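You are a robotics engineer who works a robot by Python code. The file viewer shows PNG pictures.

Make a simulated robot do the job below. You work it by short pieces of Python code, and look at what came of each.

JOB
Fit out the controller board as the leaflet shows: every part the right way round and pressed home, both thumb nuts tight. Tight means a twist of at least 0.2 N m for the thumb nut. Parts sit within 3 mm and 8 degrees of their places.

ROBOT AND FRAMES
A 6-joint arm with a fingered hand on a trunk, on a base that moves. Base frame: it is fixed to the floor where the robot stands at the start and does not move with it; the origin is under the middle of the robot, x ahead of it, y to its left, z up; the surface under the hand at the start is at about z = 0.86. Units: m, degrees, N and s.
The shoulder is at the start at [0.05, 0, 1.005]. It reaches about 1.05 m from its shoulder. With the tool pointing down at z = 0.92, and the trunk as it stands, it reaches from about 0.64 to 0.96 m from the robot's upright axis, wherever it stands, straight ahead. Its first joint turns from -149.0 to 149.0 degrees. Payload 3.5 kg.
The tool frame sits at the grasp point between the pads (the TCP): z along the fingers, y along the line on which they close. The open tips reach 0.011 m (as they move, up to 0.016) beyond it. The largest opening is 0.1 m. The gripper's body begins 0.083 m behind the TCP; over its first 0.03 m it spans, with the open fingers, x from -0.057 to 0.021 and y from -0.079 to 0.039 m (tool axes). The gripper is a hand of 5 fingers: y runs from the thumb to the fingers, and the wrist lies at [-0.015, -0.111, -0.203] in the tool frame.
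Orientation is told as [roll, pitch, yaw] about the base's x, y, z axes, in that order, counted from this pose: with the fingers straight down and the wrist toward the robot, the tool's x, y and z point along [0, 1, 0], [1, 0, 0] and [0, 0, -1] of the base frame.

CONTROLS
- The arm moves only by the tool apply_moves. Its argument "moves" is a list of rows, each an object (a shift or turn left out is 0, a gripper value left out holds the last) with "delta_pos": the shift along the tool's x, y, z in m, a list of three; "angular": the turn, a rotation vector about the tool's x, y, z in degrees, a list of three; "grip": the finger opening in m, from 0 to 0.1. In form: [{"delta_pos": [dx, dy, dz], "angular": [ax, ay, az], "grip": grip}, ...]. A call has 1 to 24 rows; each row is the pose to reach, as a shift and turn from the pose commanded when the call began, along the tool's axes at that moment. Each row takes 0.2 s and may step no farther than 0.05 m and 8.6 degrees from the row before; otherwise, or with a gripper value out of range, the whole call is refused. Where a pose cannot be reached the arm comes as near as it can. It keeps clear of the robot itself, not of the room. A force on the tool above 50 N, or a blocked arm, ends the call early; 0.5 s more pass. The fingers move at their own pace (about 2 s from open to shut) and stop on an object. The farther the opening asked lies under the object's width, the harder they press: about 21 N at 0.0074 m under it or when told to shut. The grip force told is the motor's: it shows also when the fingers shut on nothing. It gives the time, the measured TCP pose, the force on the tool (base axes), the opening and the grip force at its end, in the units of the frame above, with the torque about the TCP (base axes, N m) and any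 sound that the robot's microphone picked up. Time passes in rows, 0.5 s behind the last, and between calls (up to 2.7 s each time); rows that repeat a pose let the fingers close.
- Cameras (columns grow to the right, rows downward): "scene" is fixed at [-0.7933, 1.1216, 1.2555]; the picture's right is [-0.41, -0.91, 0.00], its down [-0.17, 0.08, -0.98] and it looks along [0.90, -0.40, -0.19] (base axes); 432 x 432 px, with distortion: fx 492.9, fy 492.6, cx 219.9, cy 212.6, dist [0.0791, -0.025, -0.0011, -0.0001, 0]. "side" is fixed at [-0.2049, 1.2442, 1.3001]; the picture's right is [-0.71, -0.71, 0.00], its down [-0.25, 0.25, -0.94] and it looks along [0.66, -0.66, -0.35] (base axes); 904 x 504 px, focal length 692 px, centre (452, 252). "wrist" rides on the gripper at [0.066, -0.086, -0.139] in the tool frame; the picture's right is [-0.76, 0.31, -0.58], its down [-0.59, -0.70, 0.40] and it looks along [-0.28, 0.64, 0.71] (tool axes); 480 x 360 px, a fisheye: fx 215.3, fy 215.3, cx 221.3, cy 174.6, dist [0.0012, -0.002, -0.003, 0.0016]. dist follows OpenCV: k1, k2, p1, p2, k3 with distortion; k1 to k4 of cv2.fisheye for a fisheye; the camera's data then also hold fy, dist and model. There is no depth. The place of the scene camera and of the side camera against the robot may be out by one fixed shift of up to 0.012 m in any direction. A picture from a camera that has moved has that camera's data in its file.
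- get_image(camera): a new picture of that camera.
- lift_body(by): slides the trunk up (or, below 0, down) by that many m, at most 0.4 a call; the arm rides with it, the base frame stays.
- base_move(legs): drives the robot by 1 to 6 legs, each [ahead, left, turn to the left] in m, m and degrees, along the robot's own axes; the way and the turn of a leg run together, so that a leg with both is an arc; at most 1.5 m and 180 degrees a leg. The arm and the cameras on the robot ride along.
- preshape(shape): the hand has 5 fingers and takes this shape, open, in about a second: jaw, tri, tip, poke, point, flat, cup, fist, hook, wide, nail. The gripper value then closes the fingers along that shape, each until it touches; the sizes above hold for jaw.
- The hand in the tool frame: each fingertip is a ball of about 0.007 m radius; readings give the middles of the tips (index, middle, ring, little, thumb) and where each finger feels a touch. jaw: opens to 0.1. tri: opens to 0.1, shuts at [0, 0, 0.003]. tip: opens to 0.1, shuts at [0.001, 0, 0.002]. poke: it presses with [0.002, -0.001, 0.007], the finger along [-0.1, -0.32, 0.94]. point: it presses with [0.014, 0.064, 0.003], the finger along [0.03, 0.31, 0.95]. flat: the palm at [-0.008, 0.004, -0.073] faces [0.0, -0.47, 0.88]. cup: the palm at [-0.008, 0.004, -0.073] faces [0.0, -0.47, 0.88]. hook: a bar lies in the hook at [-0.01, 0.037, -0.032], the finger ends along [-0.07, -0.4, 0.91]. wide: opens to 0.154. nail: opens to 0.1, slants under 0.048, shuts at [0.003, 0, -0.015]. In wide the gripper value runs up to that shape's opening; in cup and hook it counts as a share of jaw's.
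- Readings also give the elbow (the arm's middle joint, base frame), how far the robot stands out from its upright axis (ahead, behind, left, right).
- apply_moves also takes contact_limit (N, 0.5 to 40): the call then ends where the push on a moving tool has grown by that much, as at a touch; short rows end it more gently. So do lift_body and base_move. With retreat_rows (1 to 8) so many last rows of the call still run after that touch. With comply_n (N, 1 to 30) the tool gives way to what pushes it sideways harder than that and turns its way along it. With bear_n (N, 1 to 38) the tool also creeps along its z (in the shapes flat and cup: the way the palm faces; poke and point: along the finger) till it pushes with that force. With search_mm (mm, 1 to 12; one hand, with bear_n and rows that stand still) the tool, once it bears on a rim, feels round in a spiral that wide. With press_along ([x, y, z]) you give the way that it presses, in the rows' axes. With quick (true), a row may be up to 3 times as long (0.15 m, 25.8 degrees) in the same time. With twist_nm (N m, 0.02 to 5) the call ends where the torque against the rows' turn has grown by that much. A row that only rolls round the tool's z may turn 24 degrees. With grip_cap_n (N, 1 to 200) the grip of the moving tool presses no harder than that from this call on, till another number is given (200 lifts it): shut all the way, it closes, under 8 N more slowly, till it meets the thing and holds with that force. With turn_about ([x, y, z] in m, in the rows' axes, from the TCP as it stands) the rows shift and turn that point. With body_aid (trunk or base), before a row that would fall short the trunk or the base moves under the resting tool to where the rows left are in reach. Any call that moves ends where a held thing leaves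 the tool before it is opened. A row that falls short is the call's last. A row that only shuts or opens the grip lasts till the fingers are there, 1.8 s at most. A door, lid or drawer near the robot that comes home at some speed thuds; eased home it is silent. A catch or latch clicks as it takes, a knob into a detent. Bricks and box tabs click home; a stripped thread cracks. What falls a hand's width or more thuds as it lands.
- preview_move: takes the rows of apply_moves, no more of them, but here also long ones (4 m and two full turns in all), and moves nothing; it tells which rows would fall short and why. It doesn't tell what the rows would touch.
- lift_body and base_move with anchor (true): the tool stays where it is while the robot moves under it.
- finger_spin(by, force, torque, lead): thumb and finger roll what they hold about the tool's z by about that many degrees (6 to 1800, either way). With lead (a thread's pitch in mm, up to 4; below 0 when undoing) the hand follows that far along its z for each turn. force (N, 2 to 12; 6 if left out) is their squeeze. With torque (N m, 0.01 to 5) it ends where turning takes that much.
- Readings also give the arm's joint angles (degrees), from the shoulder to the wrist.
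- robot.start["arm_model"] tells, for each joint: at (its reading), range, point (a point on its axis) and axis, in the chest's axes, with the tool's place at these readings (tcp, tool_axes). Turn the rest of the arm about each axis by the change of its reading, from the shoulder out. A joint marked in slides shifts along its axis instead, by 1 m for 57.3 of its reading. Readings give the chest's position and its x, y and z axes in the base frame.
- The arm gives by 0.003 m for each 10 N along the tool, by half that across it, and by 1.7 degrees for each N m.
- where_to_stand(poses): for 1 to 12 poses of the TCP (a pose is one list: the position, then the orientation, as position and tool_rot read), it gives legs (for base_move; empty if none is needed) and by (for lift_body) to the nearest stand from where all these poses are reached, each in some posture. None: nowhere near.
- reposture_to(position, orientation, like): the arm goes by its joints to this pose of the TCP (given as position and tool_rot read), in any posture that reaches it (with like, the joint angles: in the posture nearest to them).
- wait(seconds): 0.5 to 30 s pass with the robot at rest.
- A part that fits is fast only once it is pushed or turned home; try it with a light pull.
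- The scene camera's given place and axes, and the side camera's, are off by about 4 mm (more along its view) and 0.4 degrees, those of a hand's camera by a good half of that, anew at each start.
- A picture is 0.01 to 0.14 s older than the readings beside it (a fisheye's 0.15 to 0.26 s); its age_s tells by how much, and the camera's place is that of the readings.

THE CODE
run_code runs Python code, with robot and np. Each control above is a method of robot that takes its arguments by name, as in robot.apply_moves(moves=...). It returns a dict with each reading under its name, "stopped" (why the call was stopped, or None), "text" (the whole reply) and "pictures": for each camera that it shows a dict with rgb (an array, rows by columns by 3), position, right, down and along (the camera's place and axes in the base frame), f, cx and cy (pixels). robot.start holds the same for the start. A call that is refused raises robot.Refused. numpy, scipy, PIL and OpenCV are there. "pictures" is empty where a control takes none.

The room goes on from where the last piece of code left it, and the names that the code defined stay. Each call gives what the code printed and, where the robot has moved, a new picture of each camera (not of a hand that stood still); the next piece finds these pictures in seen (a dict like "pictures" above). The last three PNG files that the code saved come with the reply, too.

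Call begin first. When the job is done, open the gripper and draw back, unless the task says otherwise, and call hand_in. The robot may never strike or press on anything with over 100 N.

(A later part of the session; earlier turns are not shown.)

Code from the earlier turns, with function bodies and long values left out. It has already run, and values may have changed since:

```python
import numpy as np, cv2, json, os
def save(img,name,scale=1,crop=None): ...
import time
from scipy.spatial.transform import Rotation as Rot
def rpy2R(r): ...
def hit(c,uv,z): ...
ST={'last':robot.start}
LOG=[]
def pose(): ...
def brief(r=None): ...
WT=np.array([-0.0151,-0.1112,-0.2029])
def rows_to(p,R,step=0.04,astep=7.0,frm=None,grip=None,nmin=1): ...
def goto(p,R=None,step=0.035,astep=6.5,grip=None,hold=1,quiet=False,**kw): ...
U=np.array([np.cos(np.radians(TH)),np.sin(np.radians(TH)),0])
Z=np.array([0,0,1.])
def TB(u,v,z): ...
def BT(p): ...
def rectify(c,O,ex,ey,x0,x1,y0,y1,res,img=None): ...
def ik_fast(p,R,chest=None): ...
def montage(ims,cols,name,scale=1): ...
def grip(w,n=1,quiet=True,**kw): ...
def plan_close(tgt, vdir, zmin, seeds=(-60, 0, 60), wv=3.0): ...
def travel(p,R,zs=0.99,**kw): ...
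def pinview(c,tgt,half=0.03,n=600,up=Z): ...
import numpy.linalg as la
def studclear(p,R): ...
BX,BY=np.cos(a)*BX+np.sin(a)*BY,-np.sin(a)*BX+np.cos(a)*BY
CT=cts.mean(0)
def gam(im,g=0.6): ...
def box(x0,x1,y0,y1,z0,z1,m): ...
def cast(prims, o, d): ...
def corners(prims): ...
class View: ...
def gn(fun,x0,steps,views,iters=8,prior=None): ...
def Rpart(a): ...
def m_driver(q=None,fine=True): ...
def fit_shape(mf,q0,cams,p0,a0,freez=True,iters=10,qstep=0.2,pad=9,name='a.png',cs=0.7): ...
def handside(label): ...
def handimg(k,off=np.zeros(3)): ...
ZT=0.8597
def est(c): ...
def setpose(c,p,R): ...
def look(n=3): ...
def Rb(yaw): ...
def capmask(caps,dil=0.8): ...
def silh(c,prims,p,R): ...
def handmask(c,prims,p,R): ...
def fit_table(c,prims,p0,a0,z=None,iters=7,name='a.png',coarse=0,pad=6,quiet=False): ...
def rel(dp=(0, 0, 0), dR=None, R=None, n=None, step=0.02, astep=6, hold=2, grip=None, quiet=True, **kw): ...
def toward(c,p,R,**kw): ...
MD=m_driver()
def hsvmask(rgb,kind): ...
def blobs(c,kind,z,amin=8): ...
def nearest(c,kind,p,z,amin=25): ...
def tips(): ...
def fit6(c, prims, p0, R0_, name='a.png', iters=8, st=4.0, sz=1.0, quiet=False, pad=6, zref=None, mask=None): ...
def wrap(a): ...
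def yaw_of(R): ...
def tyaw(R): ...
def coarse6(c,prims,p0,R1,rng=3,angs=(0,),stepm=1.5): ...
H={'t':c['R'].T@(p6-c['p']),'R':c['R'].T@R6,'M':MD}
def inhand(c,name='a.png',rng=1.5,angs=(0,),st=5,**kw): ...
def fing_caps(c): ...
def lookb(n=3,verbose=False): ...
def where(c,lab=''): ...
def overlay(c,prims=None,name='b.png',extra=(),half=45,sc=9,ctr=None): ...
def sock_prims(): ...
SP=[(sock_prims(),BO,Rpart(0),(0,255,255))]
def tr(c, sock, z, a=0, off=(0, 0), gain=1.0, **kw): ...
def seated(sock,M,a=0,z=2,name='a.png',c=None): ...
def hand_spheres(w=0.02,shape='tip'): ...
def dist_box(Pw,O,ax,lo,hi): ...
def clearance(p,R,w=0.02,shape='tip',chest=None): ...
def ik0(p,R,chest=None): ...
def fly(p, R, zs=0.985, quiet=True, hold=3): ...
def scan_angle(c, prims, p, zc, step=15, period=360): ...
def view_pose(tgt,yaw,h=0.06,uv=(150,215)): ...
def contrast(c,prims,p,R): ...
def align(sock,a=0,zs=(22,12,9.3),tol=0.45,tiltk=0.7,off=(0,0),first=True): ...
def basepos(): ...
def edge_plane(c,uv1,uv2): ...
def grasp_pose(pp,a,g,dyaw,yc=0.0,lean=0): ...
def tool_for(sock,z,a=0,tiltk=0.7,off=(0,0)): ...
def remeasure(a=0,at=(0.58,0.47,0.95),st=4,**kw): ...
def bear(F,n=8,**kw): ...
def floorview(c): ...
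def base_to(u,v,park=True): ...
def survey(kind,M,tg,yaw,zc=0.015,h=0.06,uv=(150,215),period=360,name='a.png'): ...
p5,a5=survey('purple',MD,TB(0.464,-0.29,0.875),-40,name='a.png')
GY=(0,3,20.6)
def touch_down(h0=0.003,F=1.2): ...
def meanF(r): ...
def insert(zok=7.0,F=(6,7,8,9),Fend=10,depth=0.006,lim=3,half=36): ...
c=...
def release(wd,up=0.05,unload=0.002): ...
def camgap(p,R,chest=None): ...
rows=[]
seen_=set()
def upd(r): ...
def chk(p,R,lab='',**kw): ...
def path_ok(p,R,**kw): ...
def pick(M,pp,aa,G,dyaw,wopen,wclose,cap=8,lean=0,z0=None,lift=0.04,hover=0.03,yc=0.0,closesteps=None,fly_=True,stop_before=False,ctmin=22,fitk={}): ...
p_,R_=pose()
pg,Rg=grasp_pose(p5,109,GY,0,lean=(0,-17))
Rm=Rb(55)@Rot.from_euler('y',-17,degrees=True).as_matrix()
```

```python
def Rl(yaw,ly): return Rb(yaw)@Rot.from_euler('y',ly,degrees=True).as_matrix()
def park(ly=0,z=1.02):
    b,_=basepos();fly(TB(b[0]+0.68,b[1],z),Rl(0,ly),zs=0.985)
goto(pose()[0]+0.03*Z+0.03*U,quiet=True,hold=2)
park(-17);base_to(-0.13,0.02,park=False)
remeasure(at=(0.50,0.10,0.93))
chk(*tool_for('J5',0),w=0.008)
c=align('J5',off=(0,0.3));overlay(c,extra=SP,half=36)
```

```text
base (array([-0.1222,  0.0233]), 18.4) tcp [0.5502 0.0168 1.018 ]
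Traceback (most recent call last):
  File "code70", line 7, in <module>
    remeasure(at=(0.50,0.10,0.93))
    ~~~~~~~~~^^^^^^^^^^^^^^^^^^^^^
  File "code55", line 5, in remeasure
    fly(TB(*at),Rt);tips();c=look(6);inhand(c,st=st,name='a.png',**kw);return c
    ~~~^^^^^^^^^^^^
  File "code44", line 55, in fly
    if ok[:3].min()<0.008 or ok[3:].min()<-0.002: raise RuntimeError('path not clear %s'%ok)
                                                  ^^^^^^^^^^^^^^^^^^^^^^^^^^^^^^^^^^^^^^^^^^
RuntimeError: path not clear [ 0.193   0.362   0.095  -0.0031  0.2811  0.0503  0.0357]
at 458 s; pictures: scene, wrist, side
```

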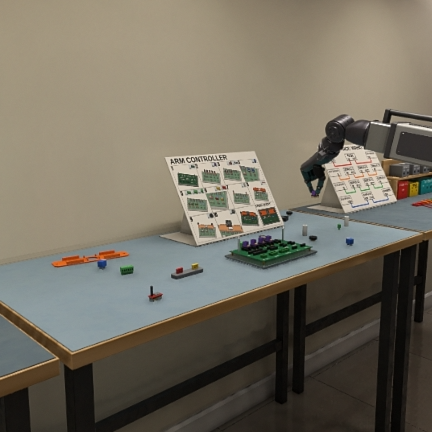

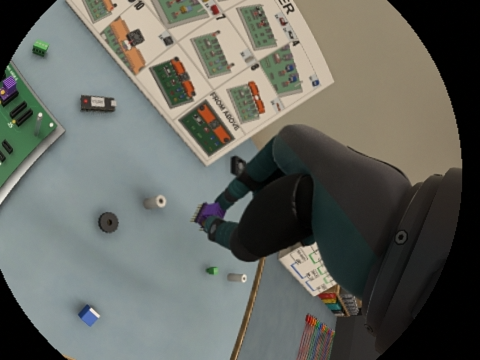

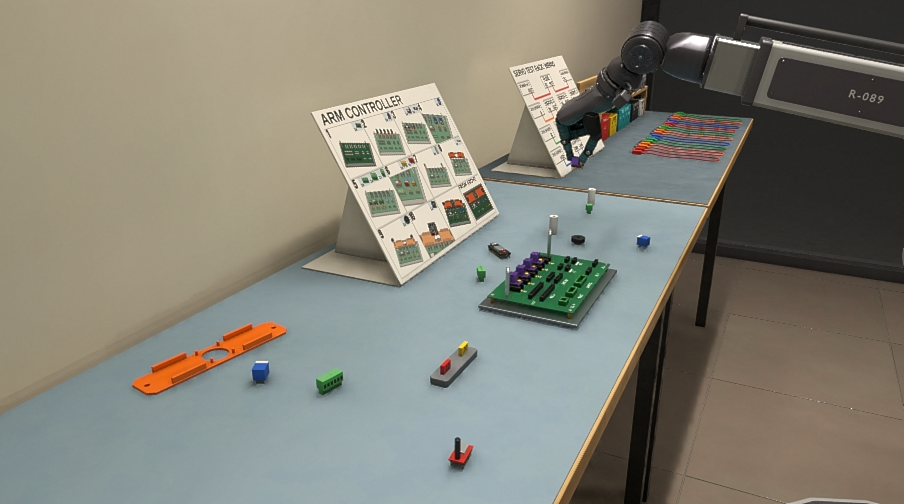

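```python
tips();c=look(6);inhand(c,st=4,name='a.png')
chk(*tool_for('J5',0),w=0.008)
c=align('J5',off=(0,0.3));overlay(c,extra=SP,half=36)
```

```text
w 0.0078 F 7.8 idx [ 0.8 13.3  3.4] mid [ -6.8 -16.2 -49.6] th [ 2.  -8.8  1.8] touch [[1.3, 8.8, 3.0], None, None, None, [0.8, -3.7, 2.9]]
fit6 in tool [ 8.4 -0.7 21.5] axis in tool deg [-17.4   1.7] a -3.0 rel yaw 3.0 rms 3.4 sd [0.07 0.05 0.06 0.26 0.3  0.23]
 tcp [0.543 0.212 0.903] yaw 3 q [-26.  87.   0.   4. -32. -59.  26.] margin 43 {'leaf': 0.155, 'wall': 0.37, 'stud': 0.016} camgap 0.11
 part at [63.74 38.26 23.53] a -0.0 tilt [0.2 0.5]
 part at [64.7  38.96 12.22] a -0.0 tilt [0.2 0.5]
 part at [63.5  38.26  9.16] a -0.0 tilt [0.2 0.5]
 part at [64.56 38.42  9.09] a -0.0 tilt [0.3 0.5]
 part at [64.52 38.4   9.09] a -0.0 tilt [0.3 0.5]
at 465 s; pictures: scene, wrist, side, a.png, b.png
```

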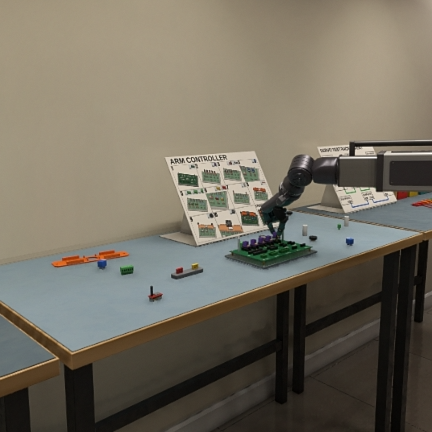

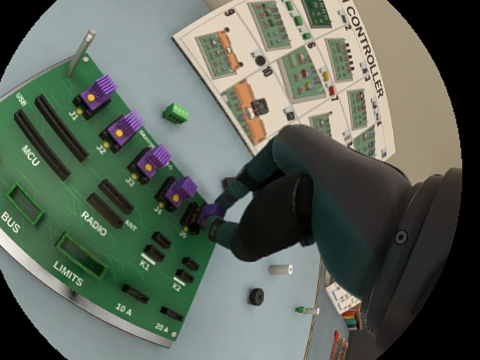

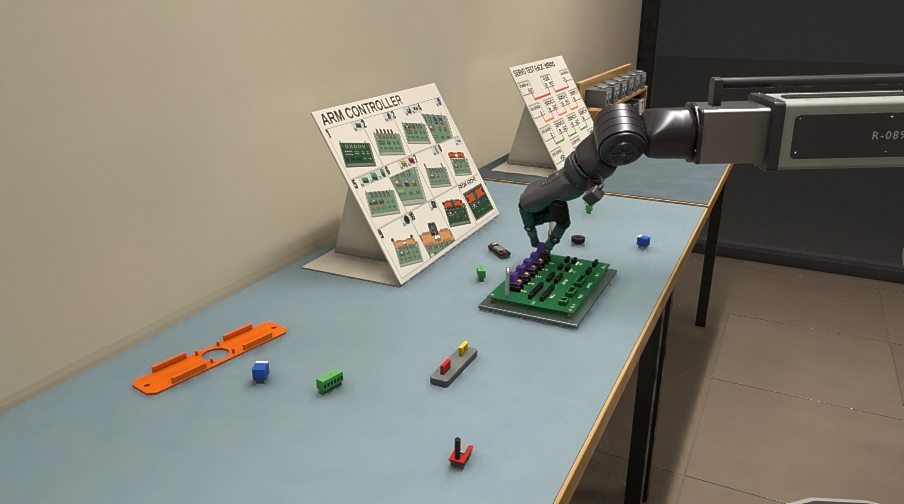

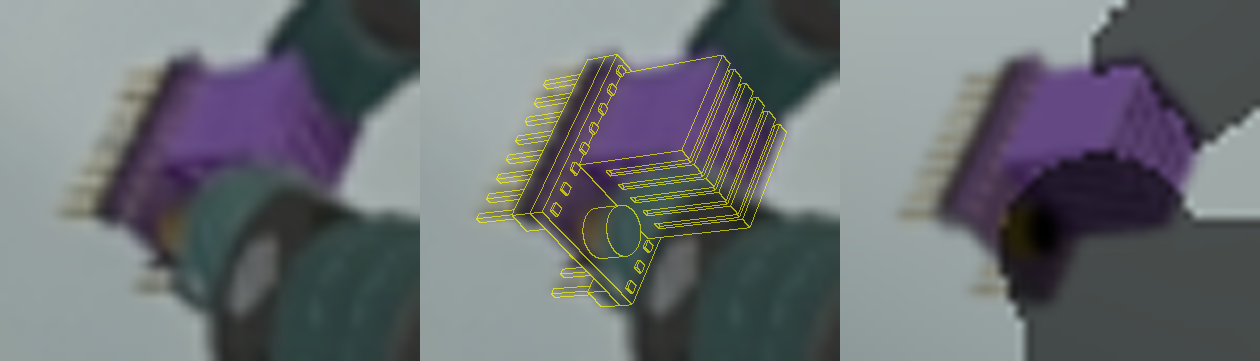

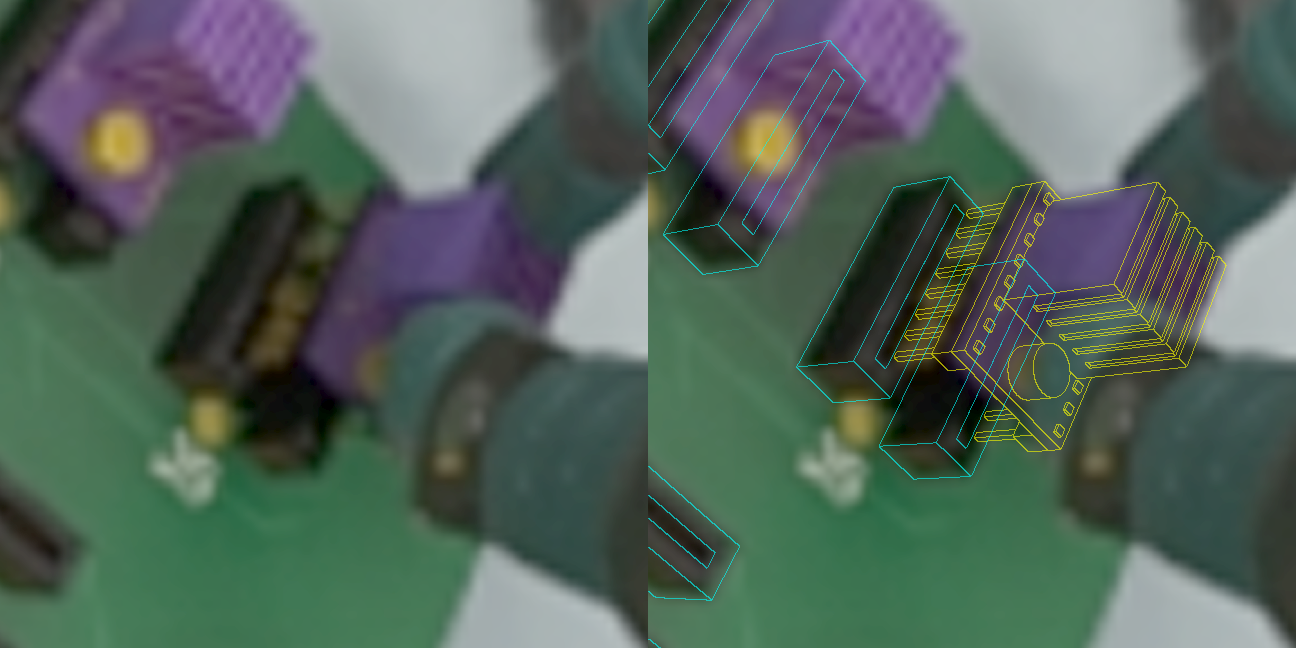

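```python
ok=insert()
if ok:
    release(0.024);c=seated('J5',MD)
```

```text
after touch part at [64.55 36.75  3.39] a -0.0 tilt [0.3 0.5]
   HEARD at 469.8 ['heard: snap']
time_s=469.8 position=[0.4447, 0.374, 0.905] tool_rot=[-17.4, -1.3, 21.8] wrist_force=[-1.3, 3.0, 4.5] ft_torque=[0.01, 0.02, -0.01] width=0.0095 grasp_force=7.8 joint angles=[-25.3, 87.5, 0.0, 4.2, -31.7, -58.8, 25.9] | mean force: [-0.86, 2.84, 4.98] | touch: [[0.0008, 0.0102, 0.0029], -, -, -, [0.0009, -0.0041, 0.0043]] | joints allow a turn about the tool's z of: [100.0, -100.0] | heard: snap
bear 6 part at [63.82 36.71  2.15] a -0.0 tilt [0.3 0.5]
time_s=471.6 position=[0.4445, 0.374, 0.9047] tool_rot=[-17.2, -1.4, 21.9] wrist_force=[-2.3, 2.9, 10.2] ft_torque=[-0.04, 0.03, -0.03] width=0.0093 grasp_force=7.7 joint angles=[-25.4, 87.4, 0.0, 4.2, -31.7, -58.8, 26.0] | mean force: [-1.42, 2.77, 8.89] | touch: [[0.0012, 0.0101, 0.0035], -, -, -, [0.0009, -0.0041, 0.0046]] | joints allow a turn about the tool's z of: [100.0, -100.0]
end part at [63.69 36.62  1.9 ] a 0.0 tilt [0.4 0.4]
  w 0.0228 F 0.1 idx [ 0.3 18.5  4.3] mid [ -8.8 -11.6 -31.8] th [ -0.2 -19.6   3.3] touch None
seated J5 z [2.2] rms 7.5
at 478 s; pictures: scene, wrist, side, b.png, a.png
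```

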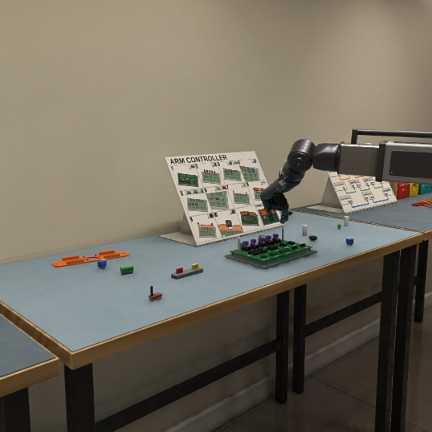

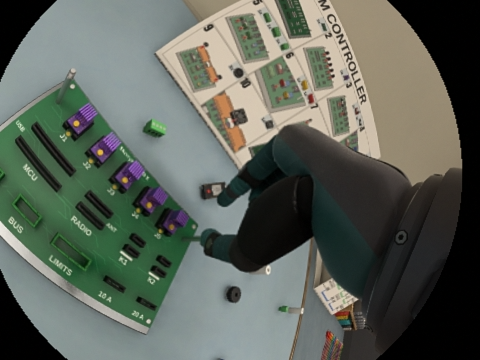

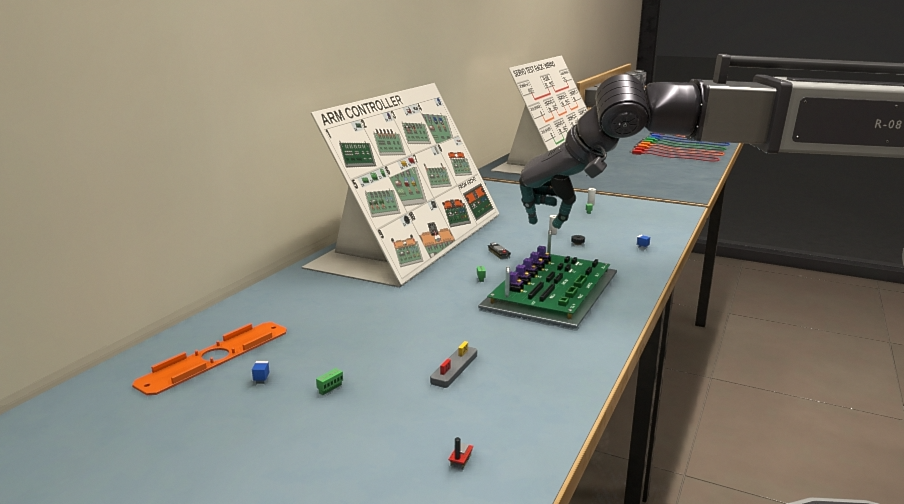

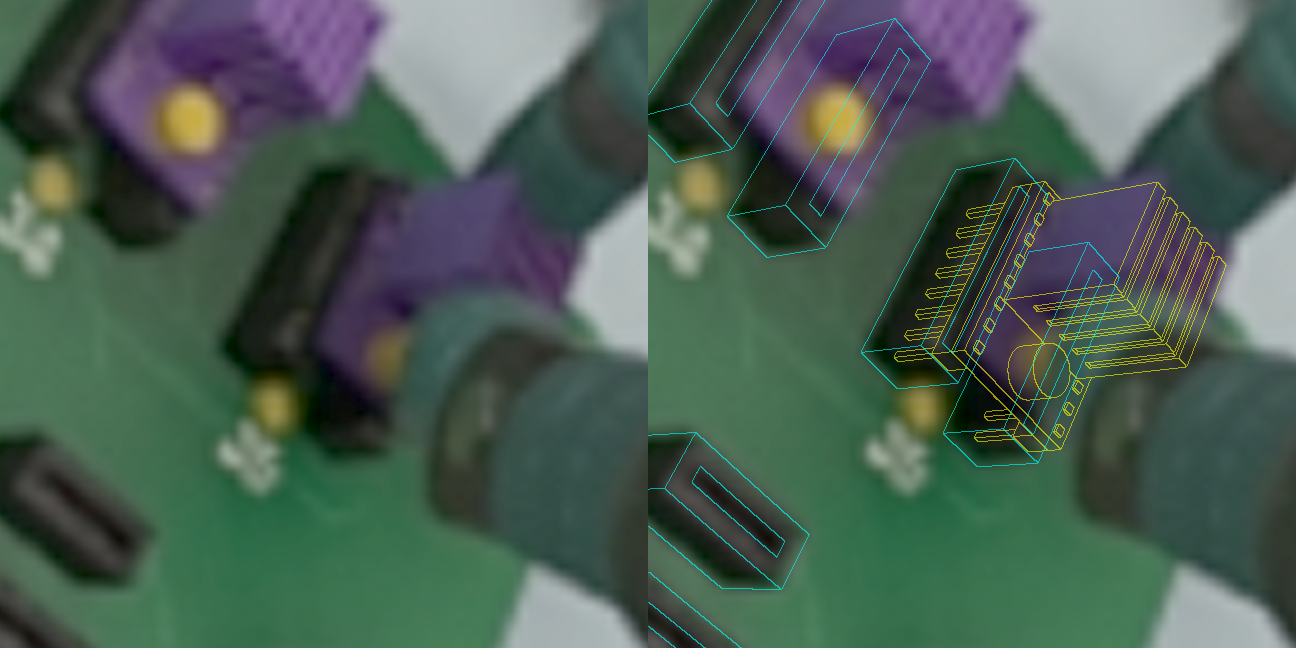

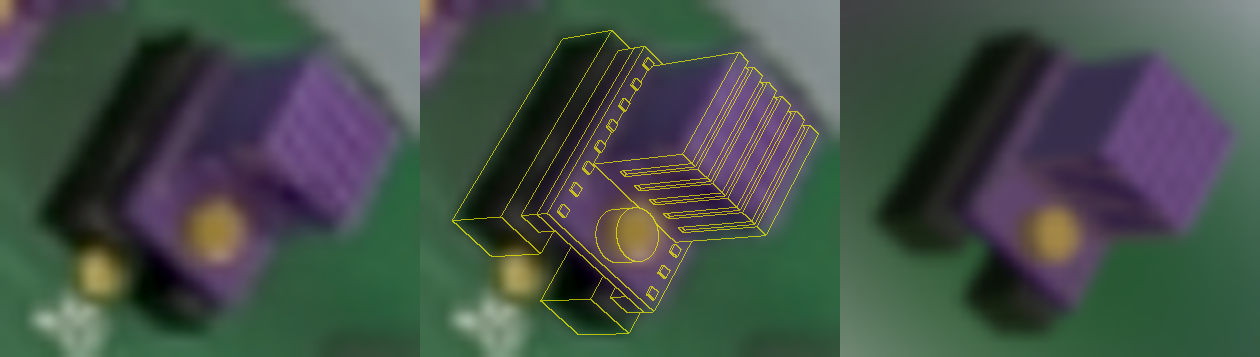

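```python
park();upd(robot.preshape(shape='fist'));print(ST['last']['fingertips'])
tm=hit(c,(213,191),0.872)[0];print(BT(tm))
def closeups(tg,dirs,zmin=0.912,go=True):
    out=[]
    for v in dirs:
        p,R=plan_close(tg,TB(*v),zmin);sc=studclear(p,R);lc=clearance(p,R,w=0.0);cg=camgap(p,R)[0]
        print('   stud',round(sc,3),'leaf',lc['leaf'],'camgap',round(cg,3));out.append((p,R,sc>0.012 and lc['leaf']>0.008 and cg>0.078))
    return out
pl=closeups(tm,[(0,0,-1),(0.55,0.5,-0.65),(0.2,-0.7,-0.65)])
```

```text
[[0.0041, -0.0166, -0.0418], [-0.0108, -0.0187, -0.0422], [-0.0234, -0.0215, -0.0483], [-0.0355, -0.0173, -0.0486], [0.0207, 0.0196, -0.0163]]
[0.6344 0.1681 0.872 ]
plan [0.5851 0.056  0.9128] [-19.   0. -41.] dist 0.148 [-0.02 -0.12 -0.99] [[ 45. 214.]] [-14.  89.   0.  11. -41. -94.  66.]
   stud 0.08 leaf 0.118 camgap 0.11
plan [0.7378 0.2096 0.95  ] [-61. -12. 108.] dist 0.093 [ 0.54  0.45 -0.71] [[ 43. 145.]] [  -6.   82.    0.   10. -104.   37.   34.]
   stud 0.043 leaf 0.014 camgap 0.11
plan [0.6681 0.0546 0.9373] [-59.  -6.   5.] dist 0.087 [ 0.18 -0.62 -0.76] [[ 41. 164.]] [-20.  83.   0.  13. -71. -78.  28.]
   stud 0.059 leaf 0.046 camgap 0.11
at 482 s; pictures: scene, wrist, side
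```

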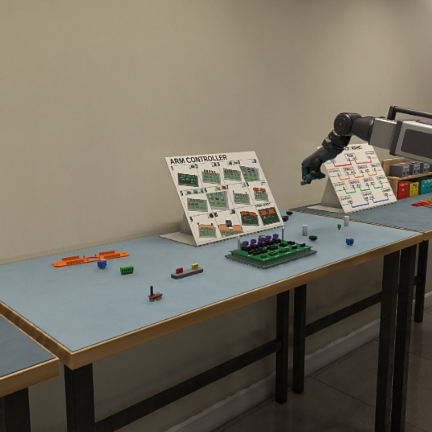

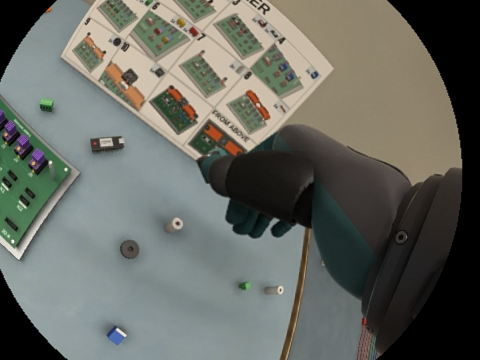

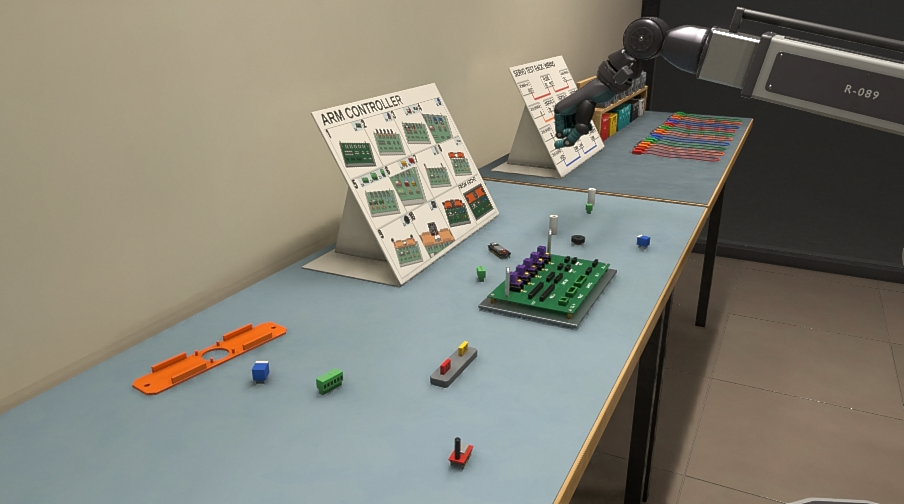

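```python
c=look();tm=hit(c,(106,144),0.870)[0];print(BT(tm))
pl=closeups(tm,[(0,0,-1),(0.2,-0.7,-0.65),(0.6,-0.2,-0.7)],zmin=0.915)
MV=[]
for p,R,ok in pl:
    if ok:
        travel(p,R,quiet=True);MV.append(look(4))
goto(pose()[0]+0.06*Z-0.03*U,quiet=True,hold=2)
montage([gam(pinview(c,tm,0.033,520,up=U if i==0 else Z),0.7) for i,c in enumerate(MV)],3,'a.png')
save(gam(rectify(MV[0],np.r_[tm[:2],0.870],BX,BY,-0.035,0.035,-0.035,0.035,0.0001),0.7),'b.png')
```

```text
[0.6389 0.1626 0.87  ]
plan [0.5902 0.0507 0.9155] [-19.   0. -41.] dist 0.153 [-0.02 -0.11 -0.99] [[ 45. 216.]] [-14.  89.   0.  11. -41. -94.  66.]
   stud 0.087 leaf 0.115 camgap 0.11
plan [0.6698 0.0526 0.9404] [-59.  -7.   5.] dist 0.093 [ 0.18 -0.62 -0.76] [[ 41. 163.]] [-19.  83.   0.  13. -71. -78.  28.]
   stud 0.061 leaf 0.046 camgap 0.11
plan [0.6701 0.0377 0.9352] [-61.   0.  20.] dist 0.096 [ 0.61 -0.26 -0.75] [[86. 55.]] [-17.  83.   0.  10. -68. -64.  15.]
   stud 0.013 leaf 0.051 camgap 0.11
at 495 s; pictures: scene, wrist, side, a.png, b.png
```

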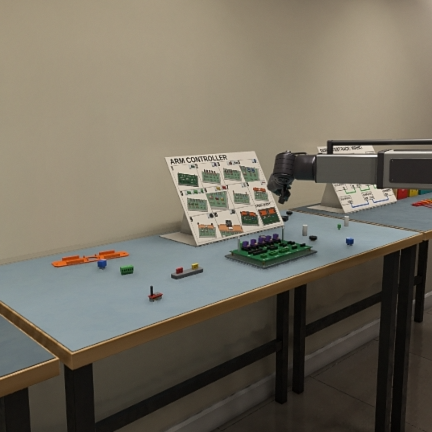

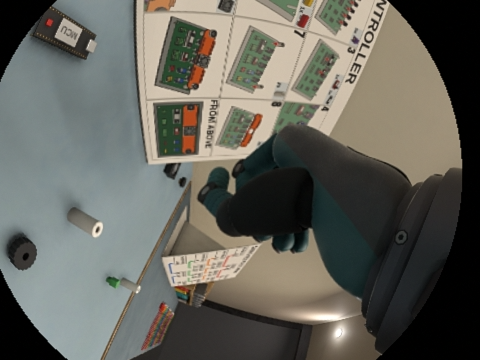

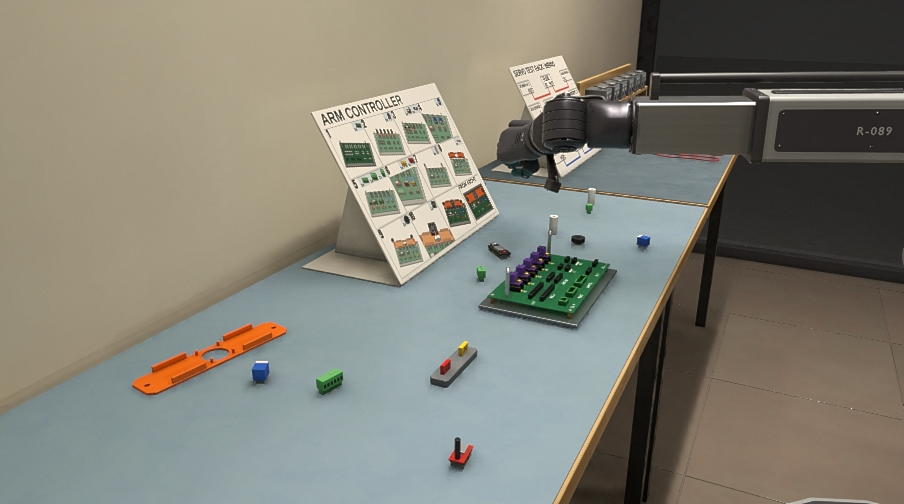

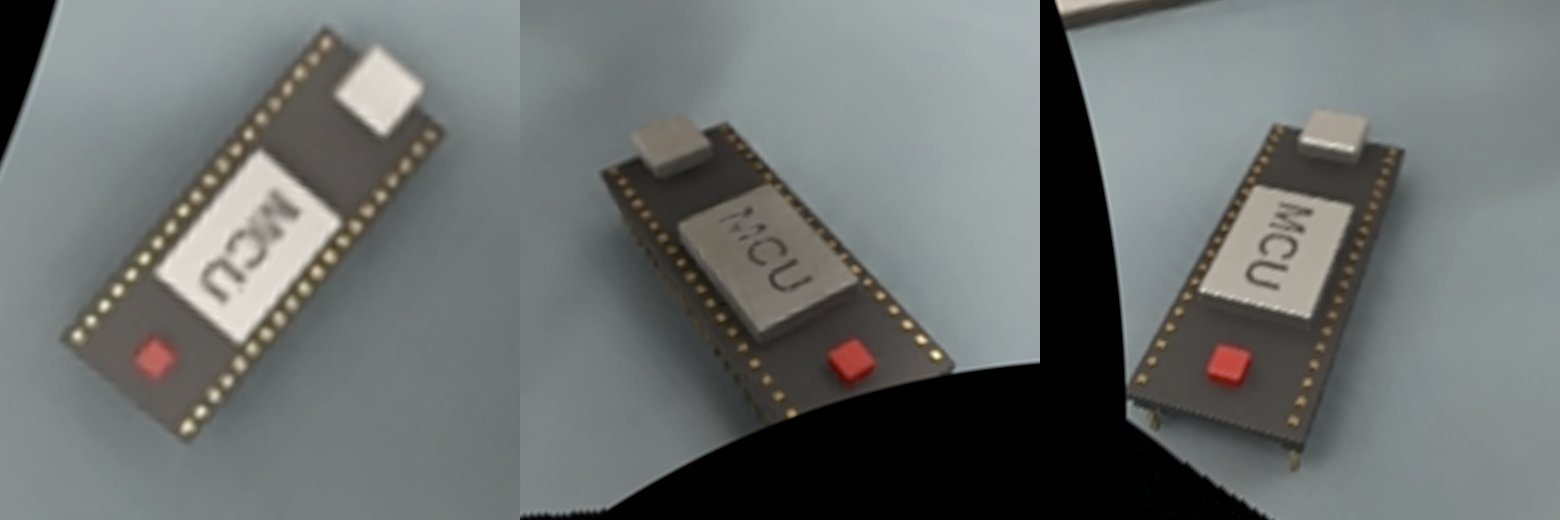

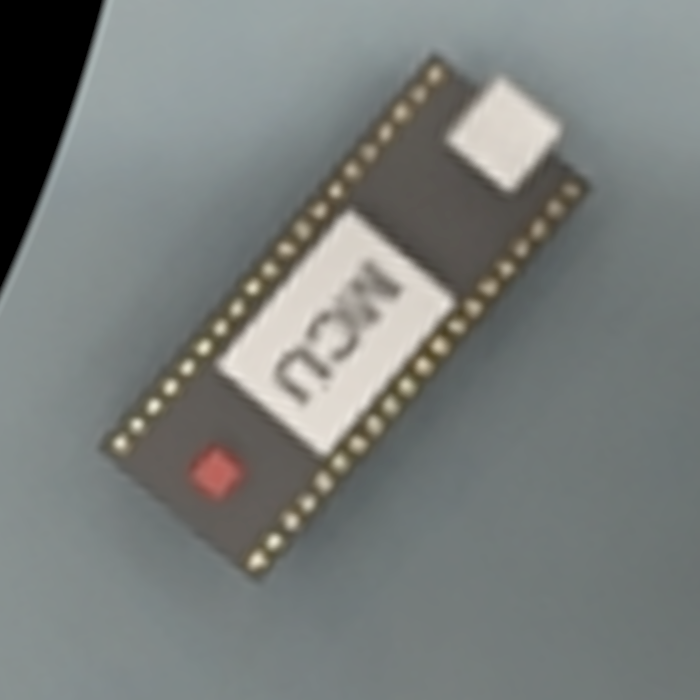

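```python
def m_mcu(q=None,fine=True):
    zp,sx,shx,shy,sh,ux,uh,bx,hy=q if q is not None else QM
    Pm=[box(-25.5,25.5,-hy,hy,zp-1.6,zp,0),box(sx-shx,sx+shx,-shy,shy,zp,zp+sh,1),box(ux-4,ux+4,-4,4,zp,zp+uh,6),box(bx-2,bx+2,-2,2,zp,zp+2,2),box(sx-7,sx+7,-2.5,2.5,zp,zp+sh+0.01,7)]
    for sy in(-1,1):
        Pm.append(box(-25.4,25.4,sy*8.89-1.25,sy*8.89+1.25,zp-4.1,zp-1.6,3))
        for k in range(20):
            xx=(k-9.5)*2.54;Pm.append(box(xx-.32,xx+.32,sy*8.89-.32,sy*8.89+.32,0,zp-4.1,4));Pm.append(box(xx-.5,xx+.5,sy*8.89-.5,sy*8.89+.5,zp,zp+0.3,5))
    return Pm
QM=[10.3,2,10,7,3,-23,3,19,10.5]
t0=time.time()
q,pm,am=fit_shape(m_mcu,QM,MV,np.r_[(tm-0.0018*BY-0.0005*BX)[:2],ZT],-130,iters=6);print(time.time()-t0)
for v_ in(0.55,0.65,0.75):
    for ly in(0,-15,10):
        chk(*grasp_pose(pm,am,(0,0,9.2),0,lean=(0,ly)),lab=str((v_,ly)),chest=TB(-0.0,v_,1.125),shape='tri',w=0.035)
```

```text
q [ 11.16   1.19   9.29   6.79   4.49 -20.2    5.94  18.15   9.04] p [0.5518 0.359  0.8594] [0.6378 0.1631 0.8594] a -130.4 rms 7.97 cam [[-1.4, 0.59, 0.05], [-0.5, -0.14, 1.43], [1.75, -0.56, -1.33]]
53.886029958724976
(0.55, 0) tcp [0.637 0.164 0.871] yaw -130 q [ 24.  86.   0.  13. -36. -96. 105.] margin 19 {'leaf': 0.022, 'wall': 0.184, 'stud': 0.0365} camgap 0.11
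(0.55, -15) tcp [0.638 0.163 0.872] yaw -130 q [  25.   86.    0.   16.  -34. -107.   96.] margin 8 {'leaf': -0.012, 'wall': 0.155, 'stud': 0.0532} camgap 0.11
(0.55, 10) tcp [0.637 0.164 0.871] yaw -130 q [ 23.  85.   0.  11. -38. -89. 112.] margin 26 {'leaf': 0.043, 'wall': 0.203, 'stud': 0.022} camgap 0.11
(0.65, 0) tcp [0.637 0.164 0.871] yaw -130 q [ 31.  86.   0.  16. -37. -92. 100.] margin 23 {'leaf': 0.022, 'wall': 0.184, 'stud': 0.0365} camgap 0.11
(0.65, -15) tcp [0.638 0.163 0.872] yaw -130 q [  31.   86.    0.   19.  -36. -104.   90.] margin 1 {'leaf': -0.012, 'wall': 0.155, 'stud': 0.0532} camgap 0.11
(0.65, 10) tcp [0.637 0.164 0.871] yaw -130 q [ 30.  86.   0.  14. -38. -84. 107.] margin 31 {'leaf': 0.043, 'wall': 0.203, 'stud': 0.022} camgap 0.11
(0.75, 0) tcp [0.637 0.164 0.871] yaw -130 q [ 37.  86.   0.  19. -37. -89.  95.] margin -1 {'leaf': 0.022, 'wall': 0.184, 'stud': 0.0365} camgap 0.11
(0.75, -15) tcp [0.638 0.163 0.872] yaw -130 q [  37.   86.    0.   22.  -37. -101.   85.] margin -31 {'leaf': -0.012, 'wall': 0.155, 'stud': 0.0532} camgap 0.11
(0.75, 10) tcp [0.637 0.164 0.871] yaw -130 q [ 37.  86.   0.  17. -38. -81. 101.] margin 19 {'leaf': 0.043, 'wall': 0.203, 'stud': 0.022} camgap 0.11
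at 495 s; pictures: a.png
```

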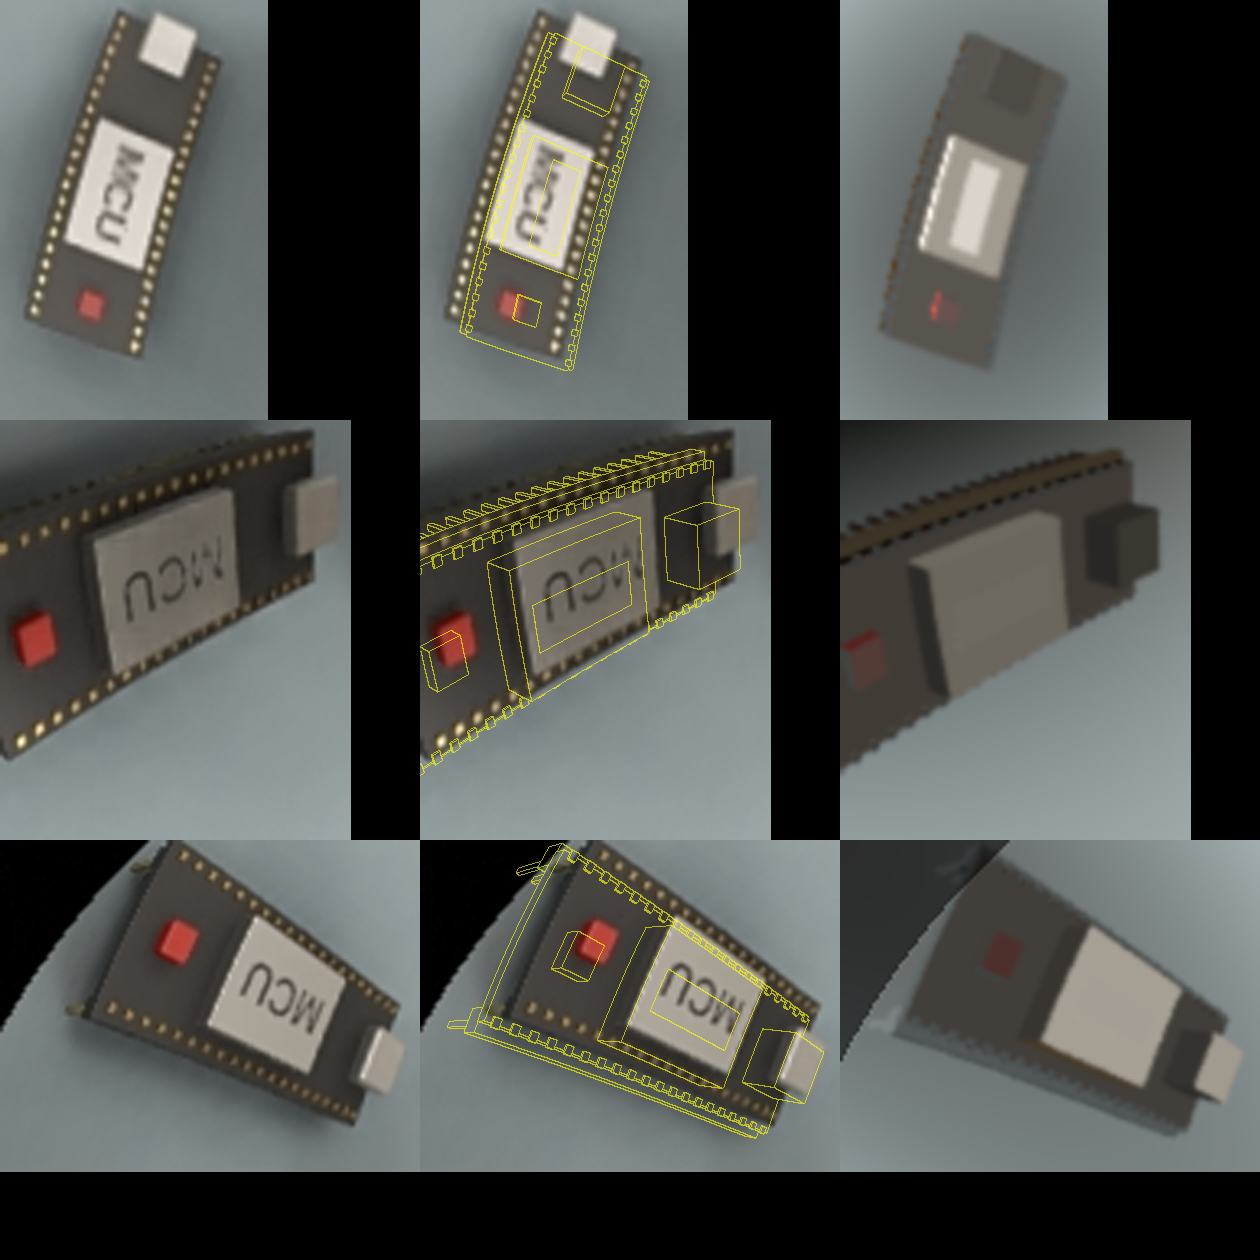

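```python
q,pm,am=fit_shape(m_mcu,QM,MV,np.r_[(tm+0.0033*BY-0.0004*BX)[:2],ZT],-130,iters=6)
```

```text
q [ 10.77   2.05   9.95   7.     2.78 -23.53   2.3   19.85  10.25] p [0.5558 0.3604 0.8594] [0.642  0.1632 0.8594] a -130.3 rms 7.08 cam [[-0.24, -0.04, -0.52], [0.12, 0.15, -0.31], [0.21, -0.16, 0.91]]
at 495 s; pictures: a.png
```

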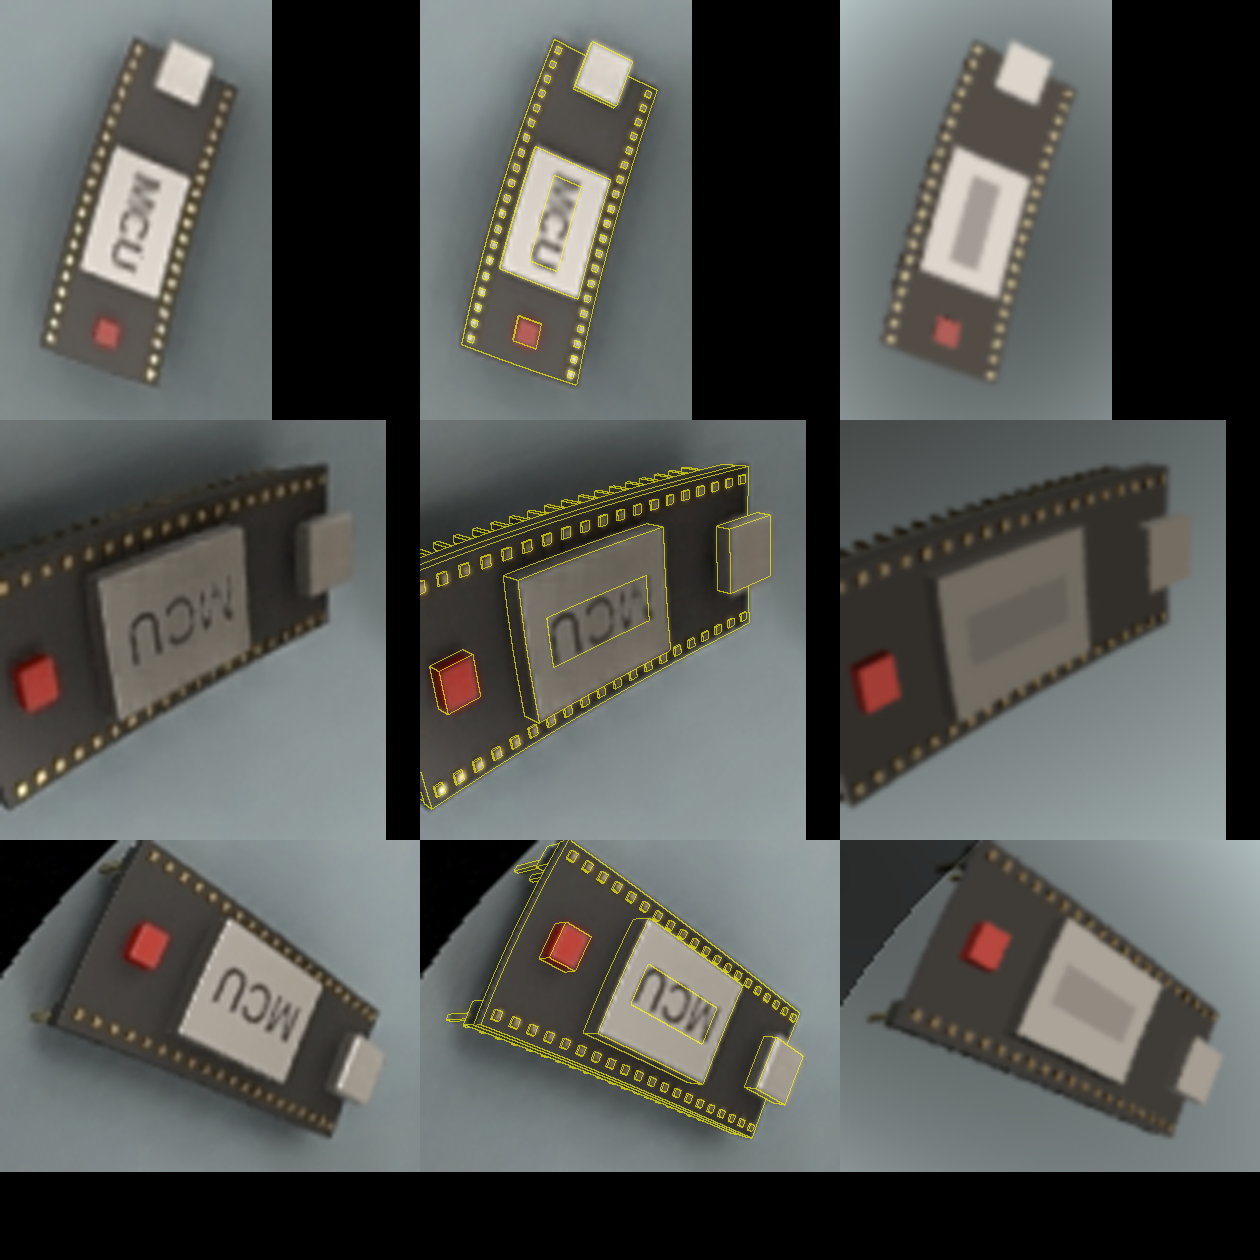

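```python
QM=[10.35,2.0,10,7,2.9,-23.5,2.6,19.9,10.35];MM=m_mcu()
goto(TB(0.56,0.03,1.03),Rb(0),quiet=True,hold=2)
upd(robot.preshape(shape='tri'));grip(0.036,1)
base_to(-0.04,0.55,park=False)
GM=(0,0,9.0)
pg,Rg=grasp_pose(pm,am,GM,0);chk(pg,Rg,shape='tri',w=0.035);chk(pg+0.04*Z,Rg,shape='tri',w=0.035)
fly(TB(0.58,0.30,1.0),Rb(-70),zs=1.0)
pick(MM,pm,am,GM,0,0.034,0.013,cap=10,closesteps=[0.021,0.013],stop_before=True)
```

```text
base (array([-0.0448,  0.5355]), 18.9) tcp [0.6394 0.5556 1.0296]
 tcp [0.641 0.164 0.871] yaw -130 q [ 22.  86.   0.  16. -35. -98. 107.] margin 17 {'leaf': 0.018, 'wall': 0.18, 'stud': 0.0401} camgap 0.11
 tcp [0.641 0.164 0.911] yaw -130 q [  22.   89.    0.   15.  -35. -100.  106.] margin 15 {'leaf': 0.038, 'wall': 0.18, 'stud': 0.0514} camgap 0.11
 hover 0 [0.6416 0.163  0.8597] -130.4 contrast 96
 hover 1 [0.6411 0.162  0.8597] -130.1 contrast 82
 hover 2 [0.6415 0.1626 0.8597] -131.4 contrast 60
  err [-0.2 -0.6 -0.7] -1.3
at 515 s; pictures: scene, wrist, side, a.png
```

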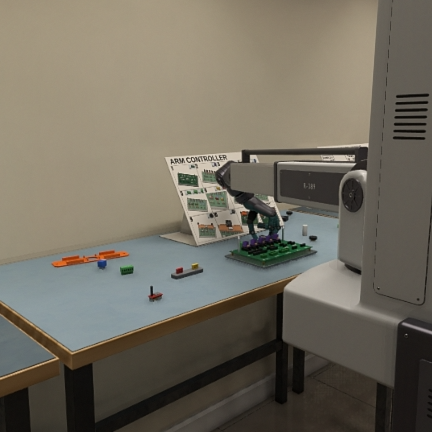

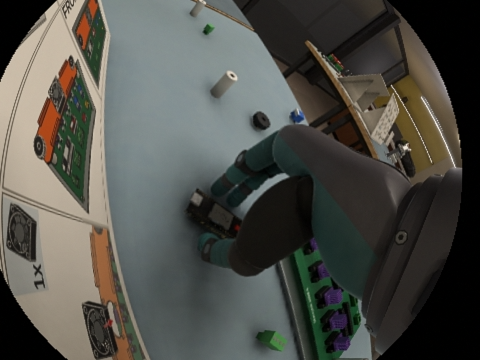

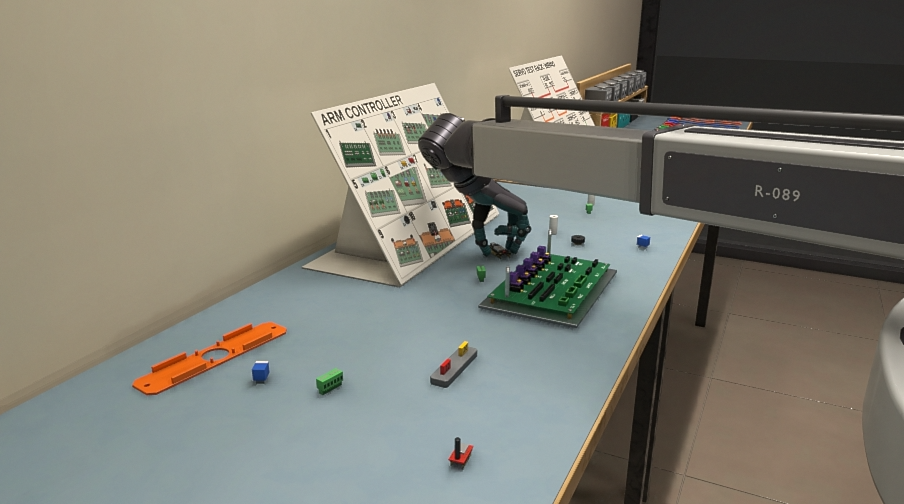

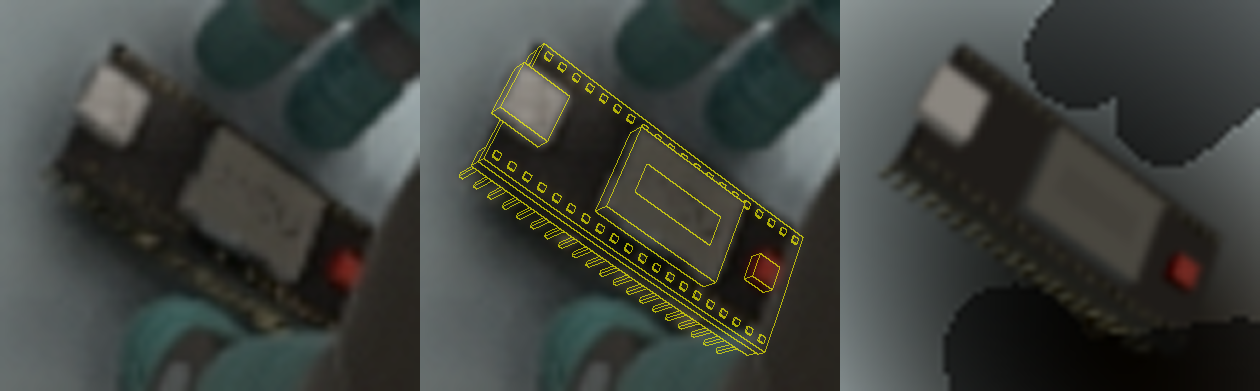

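```python
def fing_caps(c):
    sh=c['rd']['shape'];ft=np.array(c['rd']['fingertips'])*1000
    yi=ft[0,1];yt=ft[4,1]
    th=[([0.8,yt,3],[0.8,yt-14,-13],8.6),([0.5,yt-14,-13],[0.5,yt-14,-13.1],10.0),([0,yt-14,-13],[0,0.6*yt-27.5,-47],10.5),([0,0.6*yt-27.5,-47],[0,0.3*yt-27,-80],13.5)]
    if sh=='tri': ix=[([sx*8.7,y_,3],[sx*8.7,y_+11,-29],7.8) for sx,y_ in((1,yi),(-1,ft[1,1]))]
    else: ix=[([0.8,yi,3],[0.5,yi+8,-30],7.5)]
    return th,ix
def close_on(M,pp,aa,steps,cap,z0=None,lift=0.04):
    z0=ZT if z0 is None else z0
    for wd in steps: grip(wd,2,grip_cap_n=cap)
    upd(robot.wait(seconds=0.8));tips()
    c=look();p1,R1=coarse6(c,M,pp,Rpart(aa),3,(-5,0,5),stepm=1.0)
    p6,R6=fit6(c,M,p1,R1,sz=0.1,name='b.png',zref=z0)
    H.update(t=c['R'].T@(p6-c['p']),R=c['R'].T@R6,M=M)
    if lift:
        rel([0,0,0.012],step=0.004,hold=0);rel([0,0,lift-0.012],step=0.012,hold=3);tips()
        c=look(4);inhand(c,name='c.png',rng=2)
    return c
rel([0,0,-0.0007],hold=3)
c=look();pm,am=fit_table(c,MM,pm,am,name=None)
c=close_on(MM,pm,am,[0.022,0.012],10,lift=0)
th,ix=fing_caps(c);im=gam(c['rgb']).copy();m=capmask(th);e=m^(cv2.erode(m.astype(np.uint8),np.ones((3,3)))>0);im[e]=(255,0,0);save(im,'a.png',4,(150,130,340,300))
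```

```text
fit [0.6418 0.1626 0.8597] a -131.0 rms 5.3 sd [0.06 0.06 0.18] in tool mm [ 1.3  0.5 12.4]
  w 0.0172 F 9.9 idx [ 8.9 14.8  4.9] mid [-8.9 14.7  3.2] th [  0.2 -16.8   2.3] touch [[7.8, 8.8, 4.4], [-9.3, 10.1, 3.1], None, None, [0.3, -12.0, 1.4]]
fit6 in tool [ 1.6 -1.8 12.5] axis in tool deg [-0.9  6.5] a -129.3 rel yaw -0.7 rms 4.6 sd [0.1  0.09 0.1  0.53 0.4  0.3 ]
at 519 s; pictures: scene, wrist, side, b.png, a.png
```

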